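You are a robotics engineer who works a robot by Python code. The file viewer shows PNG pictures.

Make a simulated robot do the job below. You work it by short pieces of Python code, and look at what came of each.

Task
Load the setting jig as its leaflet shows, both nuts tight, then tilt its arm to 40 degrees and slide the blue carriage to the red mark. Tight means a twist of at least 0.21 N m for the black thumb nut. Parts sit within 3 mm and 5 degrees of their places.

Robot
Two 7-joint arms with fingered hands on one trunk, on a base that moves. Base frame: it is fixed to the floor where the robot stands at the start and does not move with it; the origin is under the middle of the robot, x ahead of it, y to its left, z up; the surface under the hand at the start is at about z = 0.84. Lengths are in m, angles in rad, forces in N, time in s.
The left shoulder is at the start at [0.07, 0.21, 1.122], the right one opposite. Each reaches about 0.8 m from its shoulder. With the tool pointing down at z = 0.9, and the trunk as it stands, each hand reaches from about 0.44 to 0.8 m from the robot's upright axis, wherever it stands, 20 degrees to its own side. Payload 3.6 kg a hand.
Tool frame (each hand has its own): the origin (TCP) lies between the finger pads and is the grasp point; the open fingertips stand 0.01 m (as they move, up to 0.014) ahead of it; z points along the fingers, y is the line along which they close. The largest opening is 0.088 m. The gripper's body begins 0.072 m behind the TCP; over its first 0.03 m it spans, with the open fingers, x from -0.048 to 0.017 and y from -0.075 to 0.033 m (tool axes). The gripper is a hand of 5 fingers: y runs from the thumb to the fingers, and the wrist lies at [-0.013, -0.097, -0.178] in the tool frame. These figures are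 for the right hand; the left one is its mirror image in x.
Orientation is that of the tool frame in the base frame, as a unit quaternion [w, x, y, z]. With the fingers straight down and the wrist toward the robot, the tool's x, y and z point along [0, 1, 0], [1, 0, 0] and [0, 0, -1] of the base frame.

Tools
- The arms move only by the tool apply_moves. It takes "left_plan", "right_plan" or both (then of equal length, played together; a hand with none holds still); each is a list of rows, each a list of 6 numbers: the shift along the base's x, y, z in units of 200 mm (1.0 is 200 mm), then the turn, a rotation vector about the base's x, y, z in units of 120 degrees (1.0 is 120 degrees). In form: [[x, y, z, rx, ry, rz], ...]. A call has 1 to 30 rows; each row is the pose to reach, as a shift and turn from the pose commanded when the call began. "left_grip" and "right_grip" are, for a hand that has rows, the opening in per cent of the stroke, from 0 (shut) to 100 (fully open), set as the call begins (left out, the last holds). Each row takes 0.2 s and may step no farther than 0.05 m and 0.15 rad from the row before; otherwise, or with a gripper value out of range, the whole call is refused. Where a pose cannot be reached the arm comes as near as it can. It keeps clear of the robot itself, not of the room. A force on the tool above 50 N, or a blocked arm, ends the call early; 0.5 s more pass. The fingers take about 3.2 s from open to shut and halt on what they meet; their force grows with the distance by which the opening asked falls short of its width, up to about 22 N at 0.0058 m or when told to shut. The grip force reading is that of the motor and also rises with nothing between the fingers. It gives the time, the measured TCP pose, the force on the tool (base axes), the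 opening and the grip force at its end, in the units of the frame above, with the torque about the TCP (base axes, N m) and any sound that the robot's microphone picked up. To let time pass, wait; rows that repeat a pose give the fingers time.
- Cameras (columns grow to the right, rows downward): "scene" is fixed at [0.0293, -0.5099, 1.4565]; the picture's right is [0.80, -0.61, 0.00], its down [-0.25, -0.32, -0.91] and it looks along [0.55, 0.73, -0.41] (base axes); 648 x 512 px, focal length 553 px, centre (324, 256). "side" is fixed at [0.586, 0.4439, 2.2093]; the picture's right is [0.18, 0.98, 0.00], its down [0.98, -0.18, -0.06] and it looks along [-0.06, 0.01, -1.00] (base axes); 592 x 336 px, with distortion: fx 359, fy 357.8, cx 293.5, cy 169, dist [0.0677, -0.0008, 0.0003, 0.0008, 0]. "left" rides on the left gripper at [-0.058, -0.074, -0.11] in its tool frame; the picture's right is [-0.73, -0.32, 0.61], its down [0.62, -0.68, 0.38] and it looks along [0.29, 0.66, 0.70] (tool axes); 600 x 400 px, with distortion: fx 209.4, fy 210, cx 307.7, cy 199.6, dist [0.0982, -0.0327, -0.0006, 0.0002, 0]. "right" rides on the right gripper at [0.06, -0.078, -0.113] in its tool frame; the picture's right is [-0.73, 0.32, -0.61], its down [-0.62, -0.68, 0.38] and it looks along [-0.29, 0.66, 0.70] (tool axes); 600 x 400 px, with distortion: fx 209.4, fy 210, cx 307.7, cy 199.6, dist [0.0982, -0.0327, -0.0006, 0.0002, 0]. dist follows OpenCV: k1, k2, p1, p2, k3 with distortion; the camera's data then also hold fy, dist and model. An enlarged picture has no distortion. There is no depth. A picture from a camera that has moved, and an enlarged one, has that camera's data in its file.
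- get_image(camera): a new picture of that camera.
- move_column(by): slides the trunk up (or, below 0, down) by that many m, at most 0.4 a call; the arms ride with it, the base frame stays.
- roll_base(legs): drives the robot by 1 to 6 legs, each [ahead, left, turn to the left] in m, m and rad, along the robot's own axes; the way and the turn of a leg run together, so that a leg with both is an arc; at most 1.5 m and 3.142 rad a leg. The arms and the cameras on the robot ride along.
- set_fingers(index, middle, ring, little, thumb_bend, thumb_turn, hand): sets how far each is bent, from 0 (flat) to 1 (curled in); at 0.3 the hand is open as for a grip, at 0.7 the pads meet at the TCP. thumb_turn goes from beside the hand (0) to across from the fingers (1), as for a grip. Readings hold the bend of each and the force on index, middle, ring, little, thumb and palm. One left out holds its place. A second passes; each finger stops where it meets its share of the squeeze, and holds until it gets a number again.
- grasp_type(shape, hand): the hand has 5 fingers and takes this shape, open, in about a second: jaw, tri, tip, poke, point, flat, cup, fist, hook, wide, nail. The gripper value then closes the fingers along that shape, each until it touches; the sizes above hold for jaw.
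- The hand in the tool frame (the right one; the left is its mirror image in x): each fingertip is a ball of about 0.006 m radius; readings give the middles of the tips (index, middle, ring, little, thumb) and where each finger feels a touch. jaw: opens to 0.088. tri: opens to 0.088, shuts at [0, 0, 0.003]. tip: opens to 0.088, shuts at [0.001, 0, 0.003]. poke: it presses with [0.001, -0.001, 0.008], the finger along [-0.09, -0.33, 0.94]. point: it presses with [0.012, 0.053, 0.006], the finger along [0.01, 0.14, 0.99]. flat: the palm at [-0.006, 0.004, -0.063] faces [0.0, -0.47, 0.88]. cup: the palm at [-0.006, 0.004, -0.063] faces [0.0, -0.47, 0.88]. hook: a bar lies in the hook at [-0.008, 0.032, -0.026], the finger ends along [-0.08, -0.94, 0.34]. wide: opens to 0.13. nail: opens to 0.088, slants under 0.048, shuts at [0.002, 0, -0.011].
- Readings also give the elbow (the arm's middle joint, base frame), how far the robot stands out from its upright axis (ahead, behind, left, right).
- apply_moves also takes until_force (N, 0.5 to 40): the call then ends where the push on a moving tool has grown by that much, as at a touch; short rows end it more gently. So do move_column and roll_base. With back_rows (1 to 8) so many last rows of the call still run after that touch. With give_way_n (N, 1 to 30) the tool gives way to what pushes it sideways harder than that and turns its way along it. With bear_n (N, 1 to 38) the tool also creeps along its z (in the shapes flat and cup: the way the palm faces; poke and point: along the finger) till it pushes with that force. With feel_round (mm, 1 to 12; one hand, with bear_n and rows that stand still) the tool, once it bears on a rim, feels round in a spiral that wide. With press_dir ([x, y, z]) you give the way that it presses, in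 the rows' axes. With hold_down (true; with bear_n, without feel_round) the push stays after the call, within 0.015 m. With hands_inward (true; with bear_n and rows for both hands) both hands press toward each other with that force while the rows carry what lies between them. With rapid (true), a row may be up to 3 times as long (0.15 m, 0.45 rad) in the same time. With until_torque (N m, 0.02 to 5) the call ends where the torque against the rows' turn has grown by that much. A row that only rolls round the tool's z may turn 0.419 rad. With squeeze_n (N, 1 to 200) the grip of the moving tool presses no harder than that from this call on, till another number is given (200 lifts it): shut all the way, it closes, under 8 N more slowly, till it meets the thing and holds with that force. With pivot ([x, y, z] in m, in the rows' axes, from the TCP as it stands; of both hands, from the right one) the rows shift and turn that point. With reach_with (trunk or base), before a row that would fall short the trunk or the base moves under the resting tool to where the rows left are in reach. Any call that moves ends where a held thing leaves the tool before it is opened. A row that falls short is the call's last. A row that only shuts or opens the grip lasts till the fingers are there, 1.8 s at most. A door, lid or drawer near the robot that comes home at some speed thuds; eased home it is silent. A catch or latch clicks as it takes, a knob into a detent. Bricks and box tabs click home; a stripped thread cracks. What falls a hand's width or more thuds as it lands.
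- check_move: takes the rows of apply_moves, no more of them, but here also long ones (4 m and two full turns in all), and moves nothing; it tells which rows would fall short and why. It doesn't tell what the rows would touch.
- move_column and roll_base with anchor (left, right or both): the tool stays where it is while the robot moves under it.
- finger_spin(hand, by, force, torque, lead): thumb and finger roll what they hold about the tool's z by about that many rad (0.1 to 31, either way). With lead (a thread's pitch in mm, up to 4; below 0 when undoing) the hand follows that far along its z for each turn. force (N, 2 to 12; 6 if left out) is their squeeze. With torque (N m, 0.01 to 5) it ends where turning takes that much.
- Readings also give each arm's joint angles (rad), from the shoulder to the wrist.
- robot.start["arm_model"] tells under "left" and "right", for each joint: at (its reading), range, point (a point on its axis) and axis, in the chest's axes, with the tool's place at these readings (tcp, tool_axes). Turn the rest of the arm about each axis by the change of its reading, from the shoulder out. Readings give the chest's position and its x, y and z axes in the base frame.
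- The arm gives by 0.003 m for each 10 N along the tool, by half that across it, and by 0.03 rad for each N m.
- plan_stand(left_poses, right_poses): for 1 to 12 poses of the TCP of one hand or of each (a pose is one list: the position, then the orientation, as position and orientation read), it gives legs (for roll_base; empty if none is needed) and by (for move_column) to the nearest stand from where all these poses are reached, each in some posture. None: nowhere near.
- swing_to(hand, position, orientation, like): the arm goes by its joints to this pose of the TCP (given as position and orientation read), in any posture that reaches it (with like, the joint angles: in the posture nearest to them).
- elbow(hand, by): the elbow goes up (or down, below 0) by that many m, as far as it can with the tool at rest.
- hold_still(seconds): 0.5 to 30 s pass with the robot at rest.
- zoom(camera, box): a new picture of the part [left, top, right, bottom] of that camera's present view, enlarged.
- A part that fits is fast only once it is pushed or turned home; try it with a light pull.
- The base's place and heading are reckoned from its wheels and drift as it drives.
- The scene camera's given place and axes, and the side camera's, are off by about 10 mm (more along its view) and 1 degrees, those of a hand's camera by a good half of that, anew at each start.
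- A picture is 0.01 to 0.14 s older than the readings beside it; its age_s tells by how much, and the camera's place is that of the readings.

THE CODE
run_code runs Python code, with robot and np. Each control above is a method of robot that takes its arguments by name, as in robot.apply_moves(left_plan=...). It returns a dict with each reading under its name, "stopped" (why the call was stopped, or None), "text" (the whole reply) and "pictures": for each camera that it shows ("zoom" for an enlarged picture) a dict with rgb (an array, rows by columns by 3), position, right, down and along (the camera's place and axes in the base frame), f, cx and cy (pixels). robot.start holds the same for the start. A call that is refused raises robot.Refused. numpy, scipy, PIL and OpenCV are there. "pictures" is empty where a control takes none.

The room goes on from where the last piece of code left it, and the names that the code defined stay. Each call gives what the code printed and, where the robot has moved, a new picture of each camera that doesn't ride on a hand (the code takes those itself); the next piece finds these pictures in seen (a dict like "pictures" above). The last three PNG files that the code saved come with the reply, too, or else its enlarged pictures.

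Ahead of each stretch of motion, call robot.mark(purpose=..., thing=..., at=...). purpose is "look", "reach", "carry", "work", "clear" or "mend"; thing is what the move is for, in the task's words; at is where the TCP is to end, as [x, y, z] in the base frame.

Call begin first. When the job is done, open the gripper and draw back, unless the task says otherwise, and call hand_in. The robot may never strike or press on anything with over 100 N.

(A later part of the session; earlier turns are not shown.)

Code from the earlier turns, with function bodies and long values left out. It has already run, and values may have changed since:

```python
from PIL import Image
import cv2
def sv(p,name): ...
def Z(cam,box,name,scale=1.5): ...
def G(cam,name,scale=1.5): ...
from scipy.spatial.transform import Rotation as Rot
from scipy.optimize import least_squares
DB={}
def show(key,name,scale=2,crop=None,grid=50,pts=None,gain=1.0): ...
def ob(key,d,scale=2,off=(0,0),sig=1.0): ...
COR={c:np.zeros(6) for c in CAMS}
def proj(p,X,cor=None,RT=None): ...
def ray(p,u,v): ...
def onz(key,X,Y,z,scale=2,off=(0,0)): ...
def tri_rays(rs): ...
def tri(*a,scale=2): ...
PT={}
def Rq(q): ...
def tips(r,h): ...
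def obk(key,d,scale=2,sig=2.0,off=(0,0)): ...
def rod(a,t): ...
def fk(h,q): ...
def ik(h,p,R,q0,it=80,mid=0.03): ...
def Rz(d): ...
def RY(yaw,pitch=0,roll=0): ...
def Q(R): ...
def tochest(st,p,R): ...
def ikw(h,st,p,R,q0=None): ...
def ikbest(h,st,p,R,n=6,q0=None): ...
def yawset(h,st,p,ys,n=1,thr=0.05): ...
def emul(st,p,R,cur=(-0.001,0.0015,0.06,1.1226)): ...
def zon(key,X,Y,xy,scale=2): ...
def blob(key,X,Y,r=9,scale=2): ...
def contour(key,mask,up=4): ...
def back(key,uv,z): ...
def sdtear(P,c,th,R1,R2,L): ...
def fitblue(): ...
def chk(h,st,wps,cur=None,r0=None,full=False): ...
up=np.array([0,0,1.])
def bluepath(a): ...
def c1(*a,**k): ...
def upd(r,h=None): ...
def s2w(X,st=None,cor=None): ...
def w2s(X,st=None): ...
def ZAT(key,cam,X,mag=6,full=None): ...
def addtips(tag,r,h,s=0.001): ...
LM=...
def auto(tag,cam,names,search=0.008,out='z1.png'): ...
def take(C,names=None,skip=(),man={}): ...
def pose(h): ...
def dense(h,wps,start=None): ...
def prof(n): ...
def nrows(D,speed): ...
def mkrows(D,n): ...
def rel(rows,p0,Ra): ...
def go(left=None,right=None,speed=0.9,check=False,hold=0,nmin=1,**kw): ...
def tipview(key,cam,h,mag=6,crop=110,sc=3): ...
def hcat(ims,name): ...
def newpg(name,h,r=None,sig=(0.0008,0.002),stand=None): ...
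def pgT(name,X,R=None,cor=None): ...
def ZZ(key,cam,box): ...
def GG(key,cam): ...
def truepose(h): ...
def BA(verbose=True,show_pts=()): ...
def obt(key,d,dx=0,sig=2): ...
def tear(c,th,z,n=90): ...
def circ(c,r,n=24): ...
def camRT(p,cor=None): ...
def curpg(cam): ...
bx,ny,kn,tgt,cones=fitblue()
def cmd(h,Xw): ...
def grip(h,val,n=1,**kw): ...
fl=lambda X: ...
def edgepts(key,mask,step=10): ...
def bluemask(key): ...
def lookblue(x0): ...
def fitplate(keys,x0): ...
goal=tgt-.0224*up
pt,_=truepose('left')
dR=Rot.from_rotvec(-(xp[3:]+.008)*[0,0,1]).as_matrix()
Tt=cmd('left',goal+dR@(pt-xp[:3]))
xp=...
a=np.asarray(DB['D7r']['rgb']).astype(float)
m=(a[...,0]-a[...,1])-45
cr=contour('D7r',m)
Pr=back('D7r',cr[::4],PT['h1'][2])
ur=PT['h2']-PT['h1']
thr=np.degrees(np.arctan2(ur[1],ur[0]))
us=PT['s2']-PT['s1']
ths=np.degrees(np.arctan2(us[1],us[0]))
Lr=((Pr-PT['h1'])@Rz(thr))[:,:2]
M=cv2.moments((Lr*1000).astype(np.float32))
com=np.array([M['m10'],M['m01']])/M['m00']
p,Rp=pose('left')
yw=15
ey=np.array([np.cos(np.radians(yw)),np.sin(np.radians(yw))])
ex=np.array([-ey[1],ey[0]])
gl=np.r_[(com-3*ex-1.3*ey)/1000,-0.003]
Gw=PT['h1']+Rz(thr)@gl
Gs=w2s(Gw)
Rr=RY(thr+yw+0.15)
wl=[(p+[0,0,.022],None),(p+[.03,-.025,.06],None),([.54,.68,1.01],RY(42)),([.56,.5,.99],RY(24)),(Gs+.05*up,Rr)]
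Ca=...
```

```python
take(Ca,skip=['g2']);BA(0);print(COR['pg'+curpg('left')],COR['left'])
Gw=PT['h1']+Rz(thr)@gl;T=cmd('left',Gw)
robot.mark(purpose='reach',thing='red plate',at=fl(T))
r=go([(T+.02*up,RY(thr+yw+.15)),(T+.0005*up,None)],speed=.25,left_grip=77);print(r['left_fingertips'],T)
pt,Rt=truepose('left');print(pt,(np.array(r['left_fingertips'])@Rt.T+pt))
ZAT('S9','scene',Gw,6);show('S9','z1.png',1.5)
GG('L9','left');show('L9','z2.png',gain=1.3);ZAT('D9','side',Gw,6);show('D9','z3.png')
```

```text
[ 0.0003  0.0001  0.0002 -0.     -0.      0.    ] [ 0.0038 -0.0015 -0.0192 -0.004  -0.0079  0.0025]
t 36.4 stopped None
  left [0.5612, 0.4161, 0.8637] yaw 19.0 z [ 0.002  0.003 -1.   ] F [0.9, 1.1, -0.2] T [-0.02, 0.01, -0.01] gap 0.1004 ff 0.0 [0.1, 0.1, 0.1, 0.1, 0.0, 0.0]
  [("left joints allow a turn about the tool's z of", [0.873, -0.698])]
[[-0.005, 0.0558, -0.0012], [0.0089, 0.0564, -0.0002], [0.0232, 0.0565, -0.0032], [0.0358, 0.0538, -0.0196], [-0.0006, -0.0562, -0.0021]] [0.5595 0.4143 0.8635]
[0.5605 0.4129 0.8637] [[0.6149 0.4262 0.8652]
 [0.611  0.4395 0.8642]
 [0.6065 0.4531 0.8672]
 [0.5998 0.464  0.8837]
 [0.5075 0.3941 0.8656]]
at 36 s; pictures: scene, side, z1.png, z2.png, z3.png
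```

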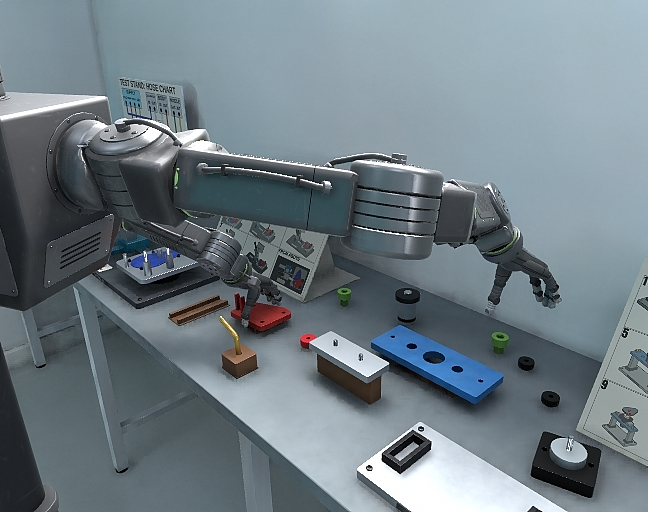

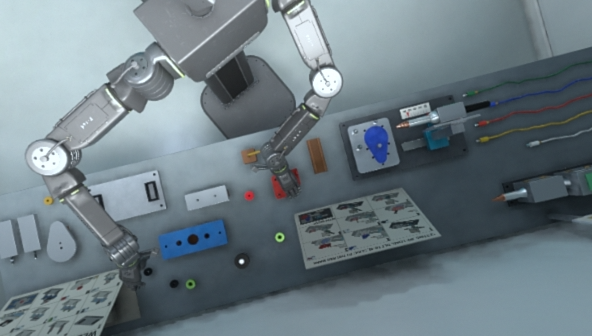

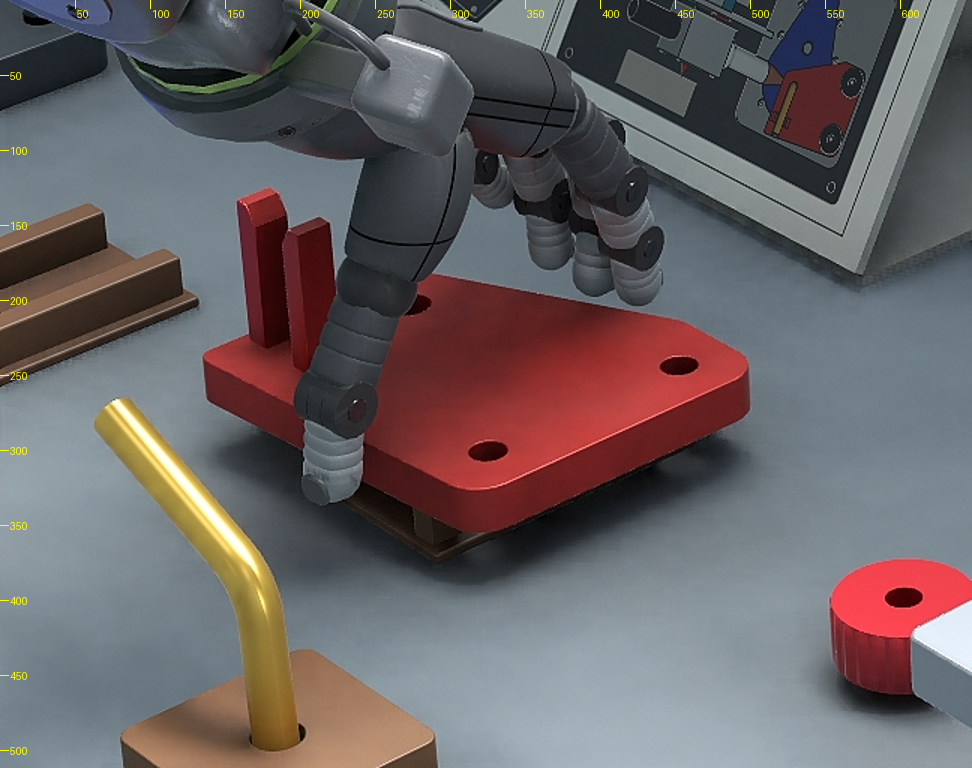

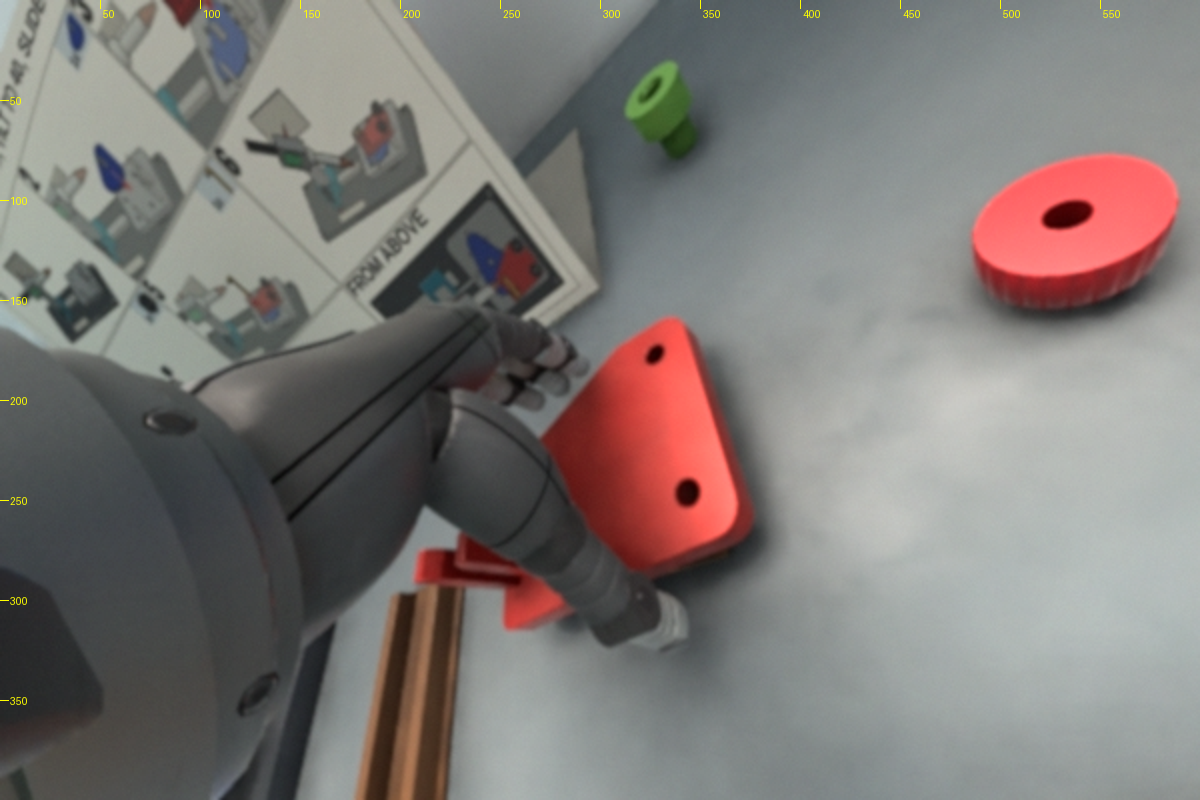

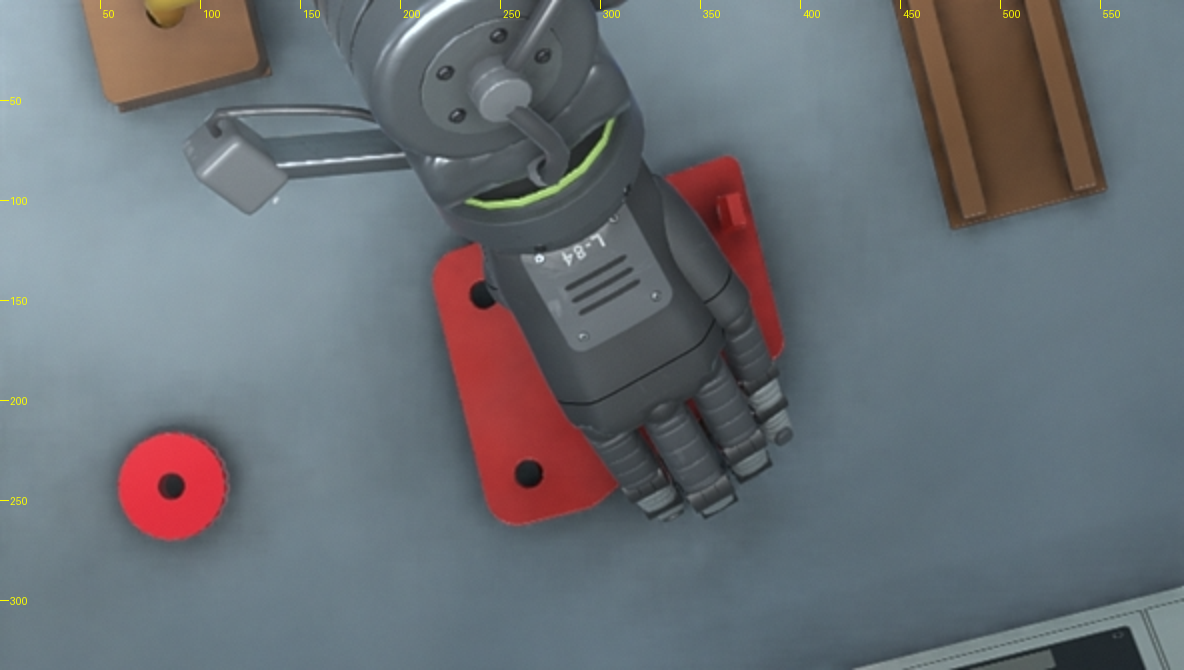

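```python
d=[-.001/.2,-.001/.2,-.0013/.2,0,0,0]
r=upd(robot.apply_moves(left_plan=[d]*8,left_grip=54,squeeze_n=18),'left');print(r['left_fingertips'])
def holes(tag,guess,cams=('scene','side','left'),names=('h1','h2'),search=0.005,use=None):
    for n in names: PT['q'+n]=np.array(guess[n]);LM['q'+n]=LM[n]
    C={};ims=[]
    for c in cams: C[c]=auto(tag+c,c,['q'+n for n in names],search,'_t.png');ims.append(Image.open('_t.png').crop((0,0,240*len(names),240)).copy())
    import os;os.remove('_t.png');hcat(ims,'holes.png');out={}
    for n in names:
        rs=[ray(C[c]['q'+n]['key'],*C[c]['q'+n]['uv']) for c in cams if 'q'+n in C[c] and C[c]['q'+n]['uv'] and (use is None or c in use[n])]
        X,e=tri_rays(rs);out[n]=X;print(n,X,np.round(np.array(e)*1000,2))
    return out,C
H,C=holes('g',PT,use=dict(h1=('scene','left'),h2=('scene','side','left')));print(PT['h1'],PT['h2'])
ZAT('S9','scene',Gw,6);show('S9','z1.png',1.5)
```

```text
t 38.1 stopped None
  left [0.559, 0.4138, 0.864] yaw 19.2 z [-0.003 -0.    -1.   ] F [0.7, 0.1, 3.1] T [-0.04, 0.14, -0.07] gap 0.0783 ff 17.5 [12.1, 3.5, 1.4, 0.1, 17.2, 0.1]
  [('left_mean force', [0.02, 0.36, 2.64]), ('left_touch', [[-0.0059, 0.0428, -0.0024], [0.0087, 0.0407, 0.0037], [0.022, 0.0371, 0.0009], None, [0.0004, -0.0409, -0.0027]]), ('right_mean force', [-0.13, 0.09, 0.01]), ("left joints allow a turn about the tool's z of", [0.873, -0.698])]
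[[-0.0047, 0.0454, 0.0031], [0.0092, 0.0448, 0.003], [0.0227, 0.0433, 0.0005], [0.0365, 0.0412, -0.0128], [0.0013, -0.0447, 0.0028]]
h1 [0.5381 0.3775 0.8677] [0.1 0.1]
h2 [0.5969 0.3823 0.8663] [0.4  0.25 0.57]
[0.5402 0.3794 0.8668] [0.5981 0.3836 0.8668]
at 38 s; pictures: scene, side, holes.png, z1.png
```

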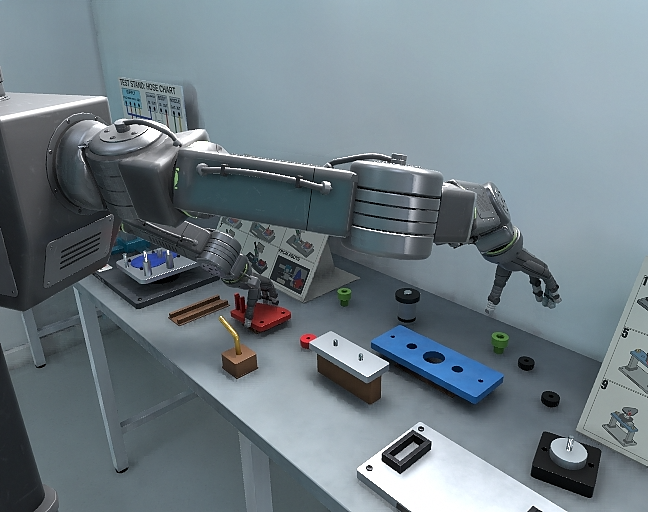

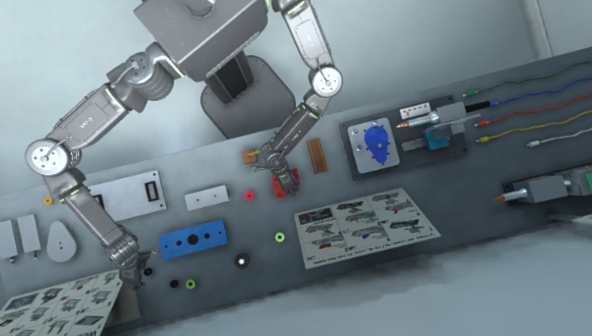

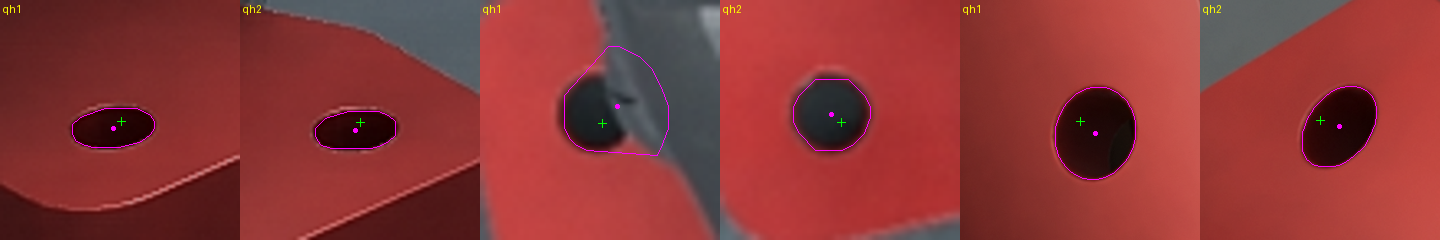

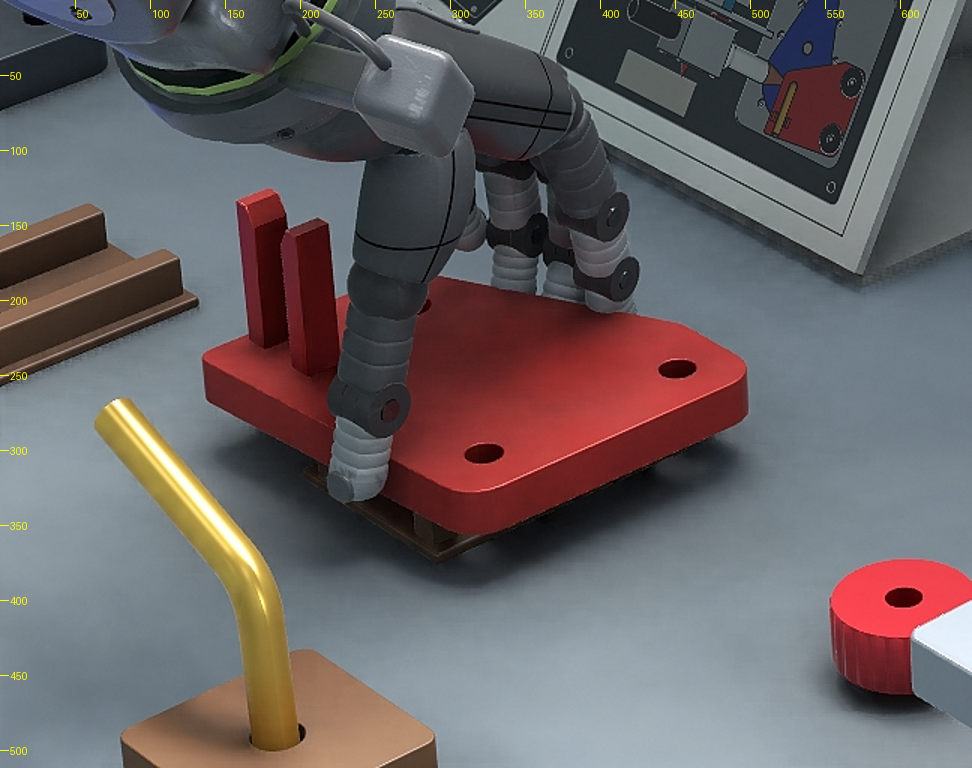

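```python
p,Rp=pose('left');Hg={n:H[n]-truepose('left')[0] for n in H}
Dn=w2s(PT['s1']-.014*up-Hg['h1'])
robot.mark(purpose='carry',thing='red plate',at=fl(Dn))
r=go([(p+.022*up,None)],speed=.18);print(r['left_fingertips'])
pt=truepose('left')[0]
H,C=holes('g',{n:pt+Hg[n] for n in Hg},use=dict(h1=('scene','left'),h2=('scene','side','left')));print({n:H[n]-pt-Hg[n] for n in H})
def redpts(h1,R): 
    P=np.c_[Lr[::6],np.zeros(len(Lr[::6]))];return np.vstack([P,[[-0.0054,0.062,0.0388],[-0.0052,0.0832,0.0389]]])@R.T+h1
ZAT('S9','scene',Gw,6);show('S9','z1.png',1.5,pts=proj('S9',redpts(H['h1'],Rz(4.6)))-.5)
```

```text
t 39.3 stopped None
  left [0.557, 0.4148, 0.8851] yaw 19.4 z [ 0.001  0.002 -1.   ] F [-0.8, 0.0, -3.3] T [0.03, -0.03, 0.0] gap 0.0784 ff 17.7 [12.5, 3.5, 1.0, 0.0, 16.7, 0.0]
  [('left_touch', [[-0.006, 0.0423, -0.0022], [0.0079, 0.0408, 0.0023], [0.0219, 0.0377, -0.0003], None, [-0.0014, -0.0401, 0.0001]]), ("left joints allow a turn about the tool's z of", [0.873, -0.698])]
[[-0.0048, 0.0475, 0.0034], [0.0092, 0.0448, 0.003], [0.0227, 0.0433, 0.0005], [0.0365, 0.0412, -0.0128], [-0.0005, -0.0446, 0.0029]]
h1 [0.5386 0.379  0.8852] [0.63 0.63]
h2 [0.5962 0.3822 0.8871] [0.35 0.53 0.84]
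{'h1': array([ 0.0025,  0.0005, -0.0037]), 'h2': array([ 0.0014, -0.0011, -0.0003])}
at 39 s; pictures: scene, side, holes.png, z1.png
```

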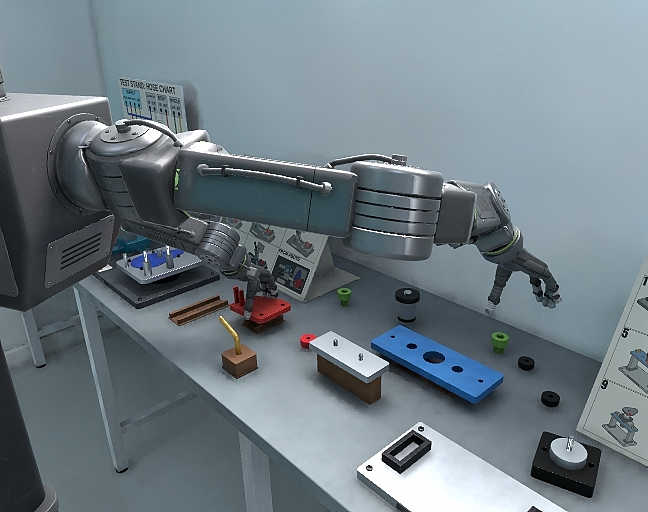

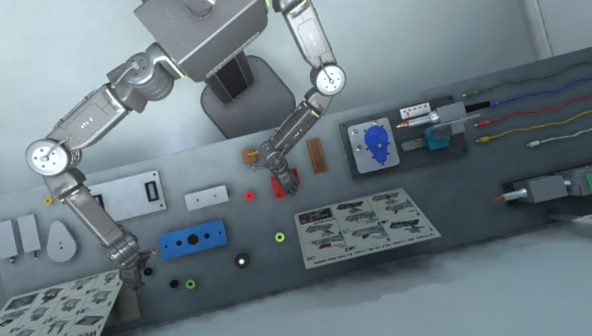

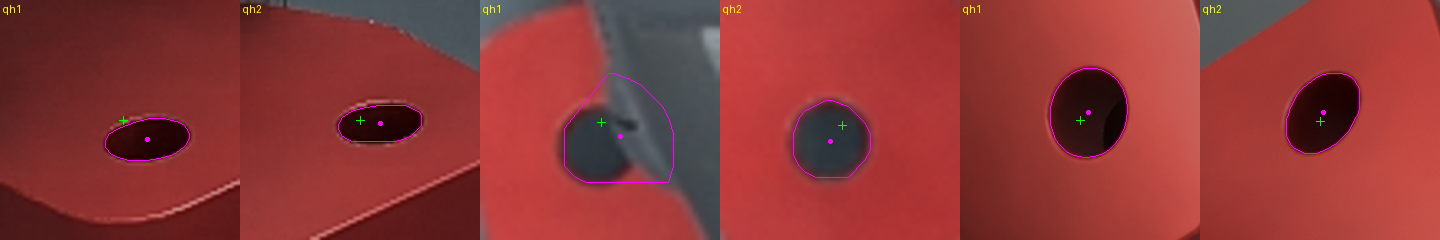

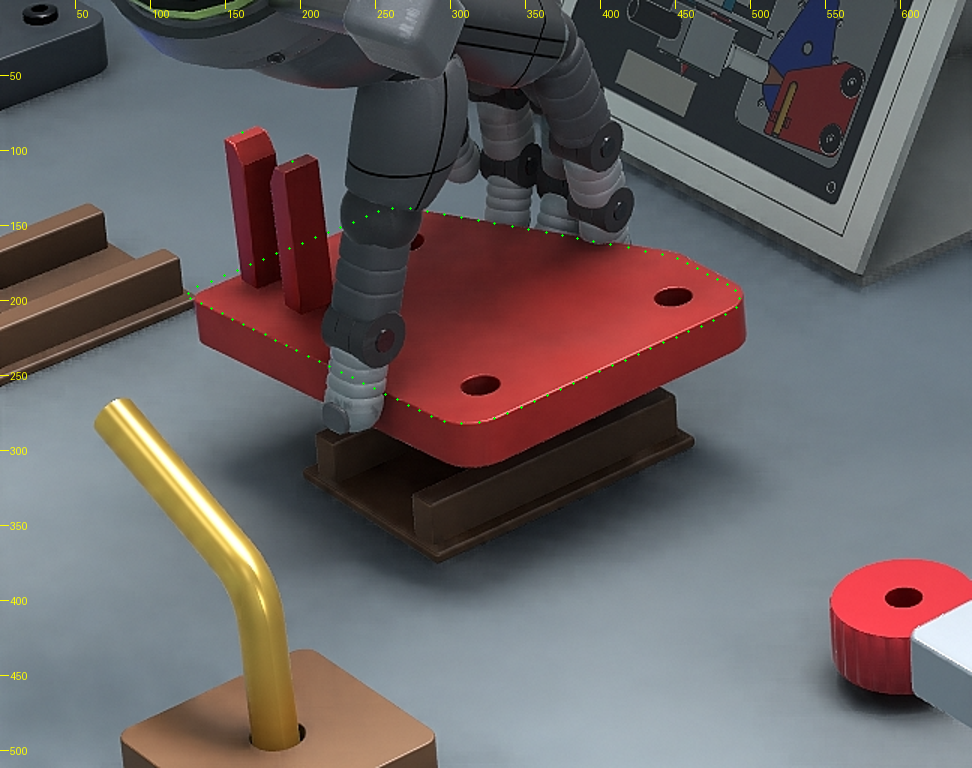

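```python
H0=H;Cprev=C
r=upd(robot.hold_still(seconds=1.5),'left');print(r['left_fingertips'])
uv0={n:C['left']['q'+n]['uv'] for n in H};d0={n:ray(C['left']['q'+n]['key'],*uv0[n])[1] for n in H}
H,C=holes('g',H0,use=dict(h1=('scene','left'),h2=('scene','side','left')));print({n:H[n]-H0[n] for n in H})
ZAT('S9','scene',Gw,6);show('S9','z1.png',1.5,pts=proj('S9',redpts(H0['h1'],Rz(4.6)))-.5)
ZZ('L9t','left',[270,230,390,330]);show('L9t','z2.png',2,gain=1.2)
```

```text
t 40.8 stopped None
  left [0.557, 0.4148, 0.8851] yaw 19.4 z [ 0.001  0.002 -1.   ] F [0.6, -0.9, -3.0] T [-0.01, 0.02, -0.01] gap 0.0787 ff 17.8 [11.9, 4.1, 1.2, 0.0, 16.8, 0.1]
  [('left_mean force', [-0.19, -0.18, -2.78]), ('left_touch', [[-0.0056, 0.0431, -0.002], [0.0077, 0.0417, 0.0025], [0.0217, 0.0385, 0.0006], None, [-0.0014, -0.0396, 0.0001]]), ('right_mean force', [-0.17, 0.17, 0.08])]
[[-0.0048, 0.0475, 0.0034], [0.0092, 0.0448, 0.003], [0.0232, 0.0428, 0.001], [0.0365, 0.0412, -0.0128], [-0.0005, -0.0446, 0.0029]]
h1 [0.5388 0.3785 0.8856] [0.58 0.58]
h2 [0.5966 0.3823 0.8874] [0.26 0.51 0.74]
{'h1': array([ 0.0002, -0.0006,  0.0005]), 'h2': array([0.0004, 0.0001, 0.0003])}
at 41 s; pictures: scene, side, holes.png, z1.png, z2.png
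```

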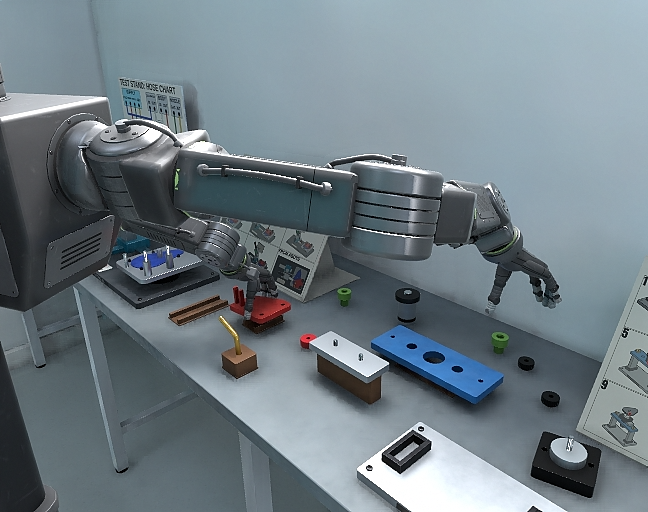

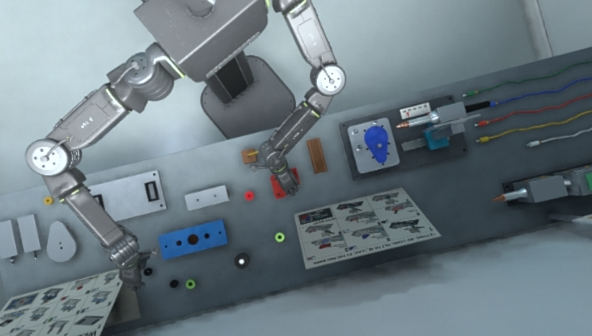

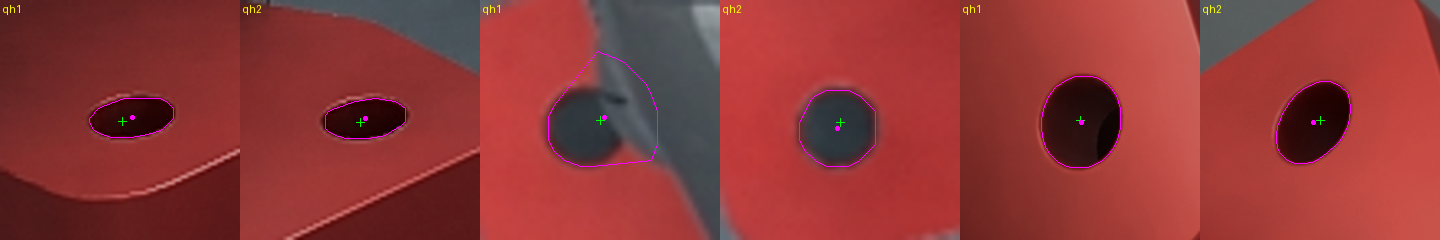

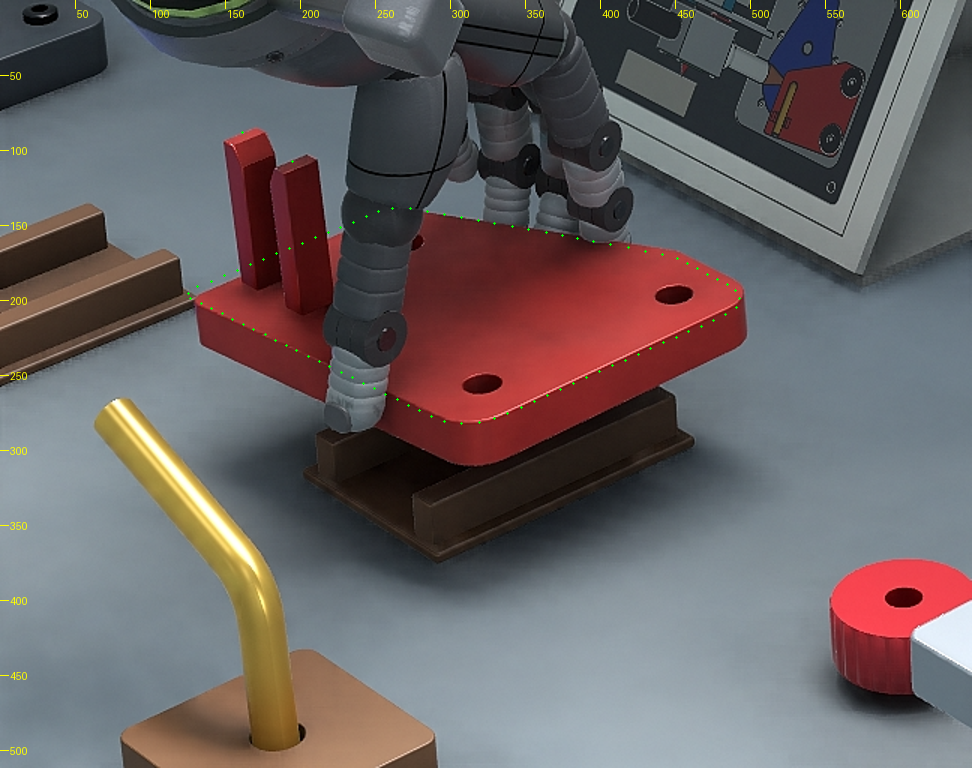

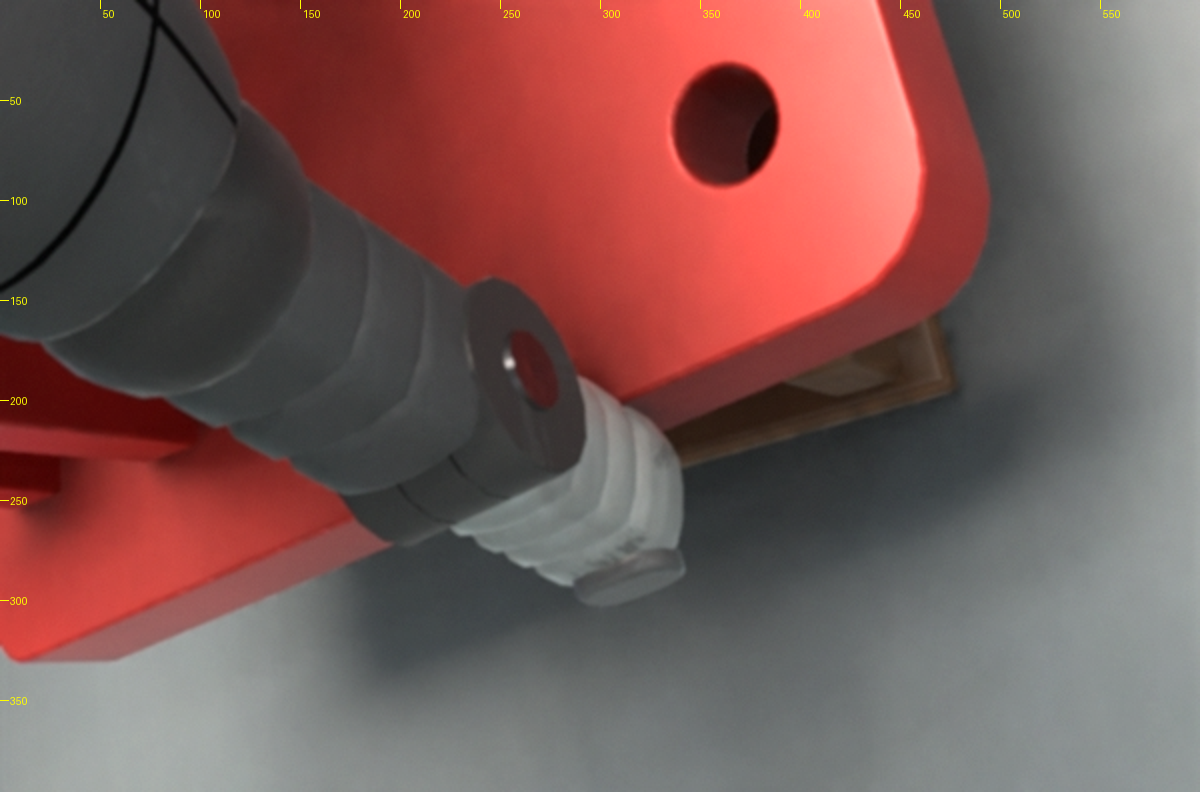

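```python
from scipy.spatial import ConvexHull
Lh=Lr[ConvexHull(Lr).vertices];PRISM=np.vstack([np.c_[Lh,np.zeros(len(Lh))],np.c_[Lh,np.full(len(Lh),-.012)]])
HL=dict(h1=np.zeros(3),h2=np.array([.058,0,0]),h3=np.array([.0288,.0719,0]))
def redmask(key):
    a=cv2.GaussianBlur(np.asarray(DB[key]['rgb']).astype(np.float32),(0,0),0.6);return np.minimum((a[...,0]-a[...,1])/(a[...,0]+15)-0.25,(a[...,2]-a[...,1]+9)/40)
def fitred(keys,hobs,x0):
    E=[edgepts(k,redmask(k),16) for k in keys];RT={k:camRT(DB[k]) for k in keys+[o[0] for o in hobs]}
    def res(x):
        R=Rot.from_rotvec(x[3:]).as_matrix()@Rz(ths);W=PRISM@R.T+x[:3];out=[]
        for k,e in zip(keys,E):
            eq=ConvexHull(proj(DB[k],W,RT=RT[k])).equations;out.append((e@eq[:,:2].T+eq[:,2]).max(1)*np.linalg.norm(x[:3]-RT[k][1])/DB[k]['f'])
        for k,n,uv in hobs:
            out.append(np.tile((proj(DB[k],R@HL[n]+x[:3],RT=RT[k])-uv)*np.linalg.norm(x[:3]-RT[k][1])/DB[k]['f'],30))
        return np.concatenate(out)
    x=np.array(x0)
    for fs,lo in((.002,'cauchy'),(.001,'arctan'),(.0006,'arctan')): s=least_squares(res,x,loss=lo,f_scale=fs,x_scale=[.001]*3+[.02]*3,max_nfev=60);x=s.x
    R=Rot.from_rotvec(x[3:]).as_matrix()@Rz(ths)
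    print('inl %.2f'%np.mean(np.abs(s.fun)<.0007),x[:3],np.degrees(x[3:]))
    for n,s_ in(('h1','s1'),('h2','s2')): print('  bottom of',n,'- stud top (mm)',((R@(HL[n]-.012*up)+x[:3]-PT[s_])*1000).round(1))
    return x,R
def lookred(x0,use,names=('z1.png','z2.png')):
    c=np.array(x0[:3])+[.02,.03,-.01];ZAT('Sr','scene',c,6);ZAT('Dr','side',c,6);ZZ('Lr','left',[190,140,450,330])
    hobs=[(C[cm]['q'+n]['key'],n,np.array(C[cm]['q'+n]['uv'])) for n in use for cm in use[n]]
    x,R=fitred(['Sr','Dr','Lr'],hobs,x0);pts=np.vstack([redpts(x[:3],R),redpts(x[:3]-.012*R[:,2],R)[:-2]])
    show('Sr',names[0],1.5,pts=proj('Sr',pts)-.5);show('Lr',names[1],2,pts=proj('Lr',pts)-.5);return x,R
use=dict(h1=('scene','left'),h2=('scene','side','left'))
xr,Rred=lookred(np.r_[H['h1'],0,0,0],use)
p,Rp=pose('left');pt=truepose('left')[0];dR=Rot.from_rotvec(-xr[3:]).as_matrix()
Dn=cmd('left',PT['s1']+.012*up+dR@(pt-xr[:3]))
wl=[(p+[0,.03,.06],None),([.52,.56,Dn[2]+.022],dR@Rp),(Dn+[.004,-.012,.02],None),(Dn+.007*up,None)]
if np.abs(xr[3:]).max()<.1 and go(wl,check=True,speed=.55):
    r=go(wl,speed=.55);print(r['left_fingertips'],Dn)
    pt=truepose('left')[0]
    H,C=holes('g',dict(h1=PT['s1']+.019*up,h2=PT['s2']+.019*up),use=use)
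    xr,Rred=lookred(np.r_[PT['s1']+.019*up,0,0,0],use)
```

```text
inl 0.45 [0.5389 0.3777 0.8863] [-1.1805 -1.0197  0.111 ]
  bottom of h1 - stud top (mm) [ 117.1 -316.7  -88.4]
  bottom of h2 - stud top (mm) [ 117.2 -316.5  -87.6]
16 rows: every row is in reach
t 44.6 stopped None
  left [0.4411, 0.7294, 0.9811] yaw 19.4 z [-0.017  0.022 -1.   ] F [0.4, 0.1, -3.0] T [-0.03, 0.03, -0.04] gap 0.0784 ff 17.8 [11.7, 3.4, 1.5, 0.1, 16.0, 0.1]
  [('left_touch', [[-0.0069, 0.0425, -0.0013], [0.0078, 0.0402, 0.0034], [0.0225, 0.0375, 0.0008], None, [-0.0008, -0.0409, -0.0009]]), ("left joints allow a turn about the tool's z of", [1.92, -1.92])]
[[-0.0048, 0.0475, 0.0034], [0.0088, 0.0438, 0.0022], [0.0231, 0.042, 0.0003], [0.0365, 0.0412, -0.0128], [-0.0005, -0.0446, 0.0029]] [0.4396 0.731  0.9738]
h1 [0.4216 0.6918 0.9842] [0.42 0.42]
h2 [0.4804 0.6968 0.9829] [0.76 0.7  0.93]
inl 0.46 [0.4222 0.6928 0.984 ] [-0.3002  0.3397 -0.2735]
  bottom of h1 - stud top (mm) [ 0.2 -1.4  9.3]
  bottom of h2 - stud top (mm) [ 0.3 -1.6  8.8]
at 45 s; pictures: scene, side, holes.png, z1.png, z2.png
```

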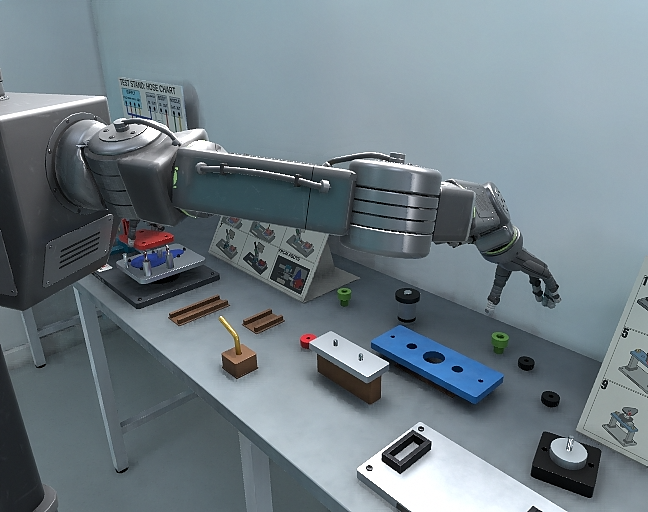

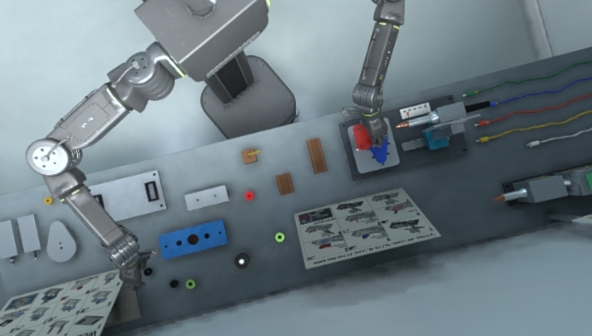

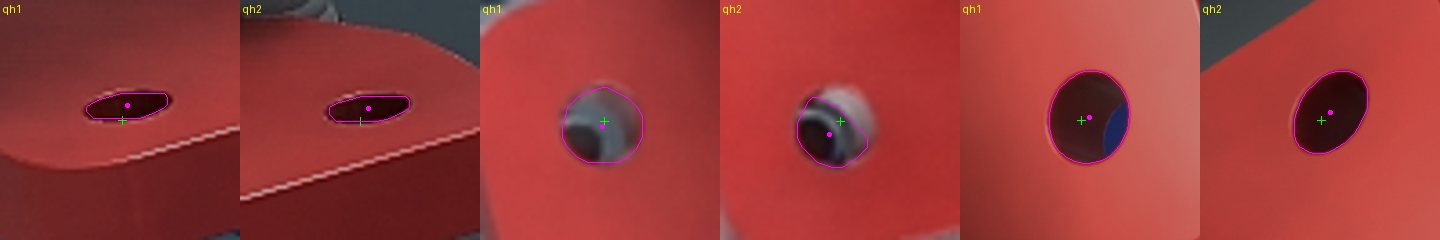

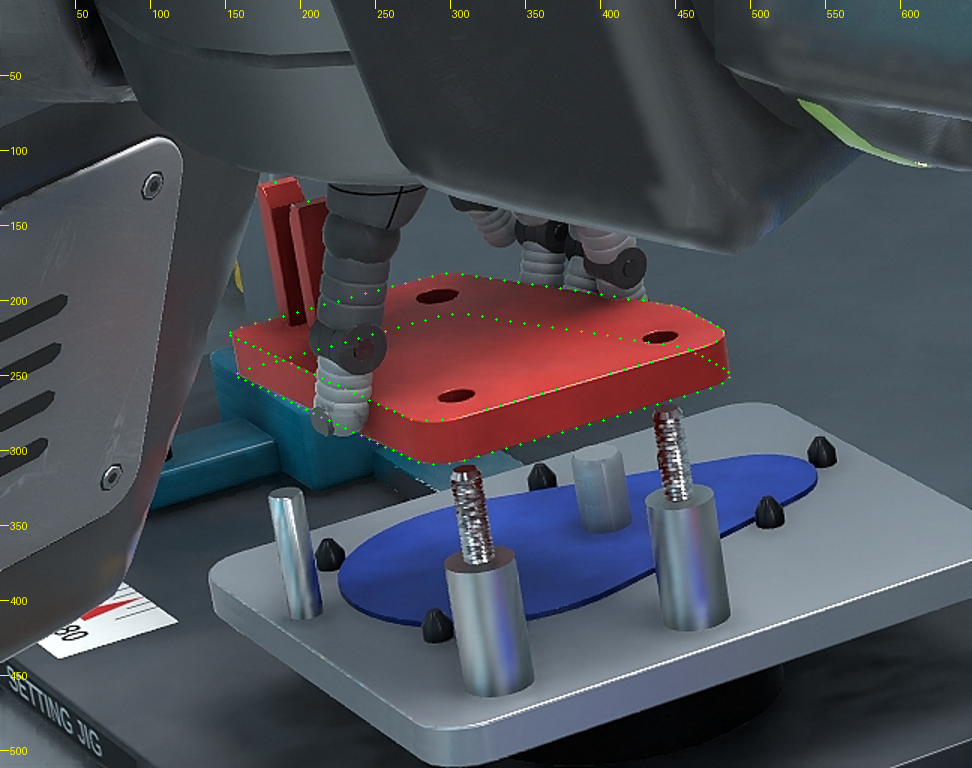

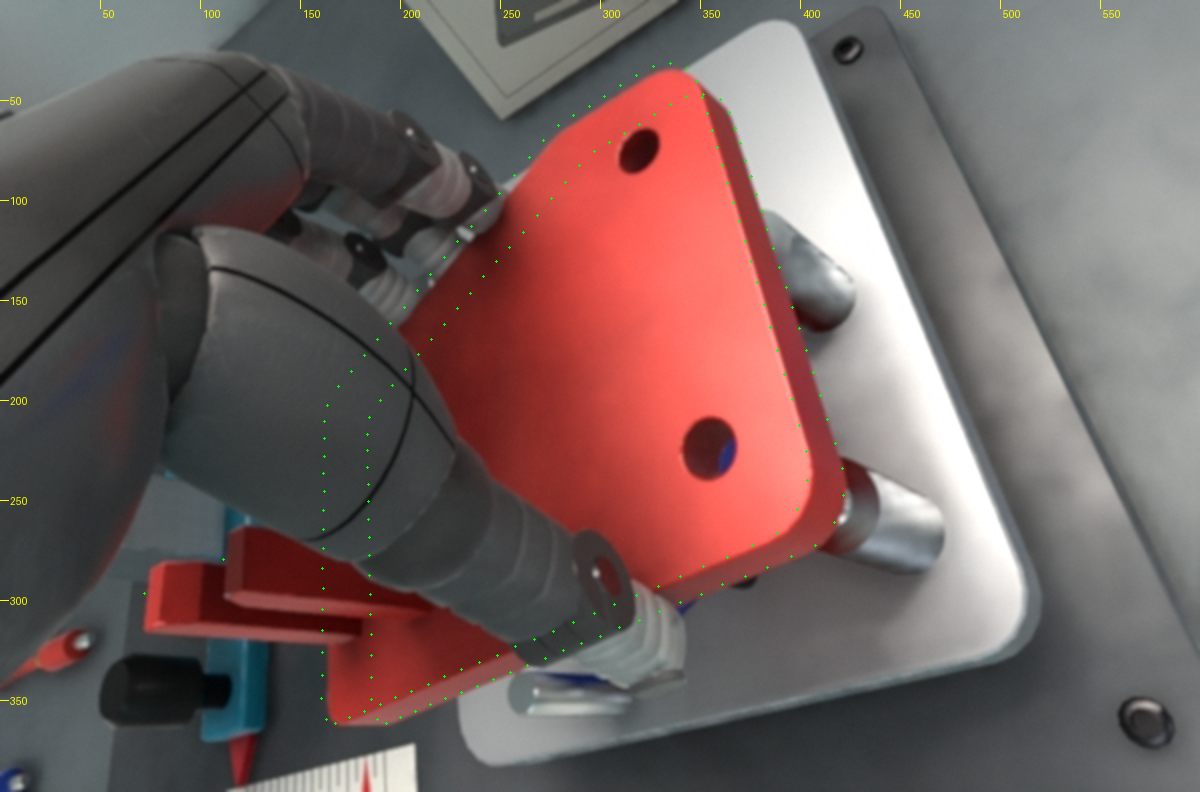

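```python
def setuv(c,X,Y): c['uv']=((X+.5)/c['sc']+c['org'][0],(Y+.5)/c['sc']+c['org'][1])
setuv(C['side']['qh1'],602-480,122);setuv(C['side']['qh2'],837-720,126)
for n,s_ in(('h1','s1'),('h2','s2')):
    X,e=tri_rays([ray(C[c]['q'+n]['key'],*C[c]['q'+n]['uv']) for c in('scene','side')]);print(n,((X-PT[s_])*1000).round(1),e)
xr,Rred=fitred(['Sr','Dr'],[(C[cm]['q'+n]['key'],n,np.array(C[cm]['q'+n]['uv'])) for n in('h1','h2') for cm in('scene','side')],xr)
p,Rp=pose('left');pt=truepose('left')[0];dR=Rot.from_rotvec(-xr[3:]*[.6,.6,1]).as_matrix()
mid=xr[:3]+Rred@np.array([.029,0,-.012])
Dn=cmd('left',(PT['s1']+PT['s2'])/2+dR@(pt-mid));print('shift',(Dn-p)*1000)
if np.abs((Dn-p)[:2]).max()<.003:
    robot.mark(purpose='carry',thing='red plate',at=fl(Dn-.026*up))
    rows=[(Dn+z*up,dR@Rp) for z in(.006,.003,.0015,0,-.0015,-.003,-.006,-.01,-.014,-.018,-.022,-.025,-.027,-.029)]
    r=upd(robot.apply_moves(left_plan=rel(rows,p,Rp),until_force=4.5),'left');print(r['left_fingertips'],Dn)
    ZAT('Sr','scene',PT['s1']+[.02,.03,-.01],6);ZAT('Dr','side',PT['s1']+[.02,.03,-.01],6)
    pts=np.vstack([redpts(PT['sh1']+.012*up,Rz(ths)),redpts(PT['sh1'],Rz(ths))[:-2]])
    show('Sr','z1.png',1.5,pts=proj('Sr',pts)-.5);show('Dr','z2.png',2)
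```

```text
h1 [ 0.5 -0.7 20.9] [0.00014237609106536206, 0.00014237609106549043]
h2 [ 0.7 -0.8 20.6] [0.0001286385236052447, 0.00012863852360514585]
inl 0.75 [0.4225 0.6937 0.9838] [-0.3163  0.2868 -0.3613]
  bottom of h1 - stud top (mm) [ 0.5 -0.6  9.1]
  bottom of h2 - stud top (mm) [ 0.7 -0.9  8.6]
shift [-0.8182  0.6001 -8.785 ]
t 47.7 stopped None
  left [0.4404, 0.7311, 0.9466] yaw 19.5 z [-0.017  0.022 -1.   ] F [-0.3, 0.7, 1.6] T [-0.02, -0.03, 0.03] gap 0.0784 ff 17.9 [11.9, 3.5, 1.4, 0.0, 16.5, 0.0]
  [('left_touch', [[-0.0054, 0.0428, -0.0023], [0.0084, 0.0399, 0.0037], [0.0215, 0.0379, 0.0012], None, [-0.0009, -0.0409, -0.0006]]), ("left joints allow a turn about the tool's z of", [0.524, -2.094])]
[[-0.0048, 0.0475, 0.0034], [0.0088, 0.0438, 0.0022], [0.0231, 0.042, 0.0003], [0.0365, 0.0412, -0.0128], [-0.0005, -0.0446, 0.0029]] [0.4403 0.73   0.9723]
at 48 s; pictures: scene, side, z1.png, z2.png
```

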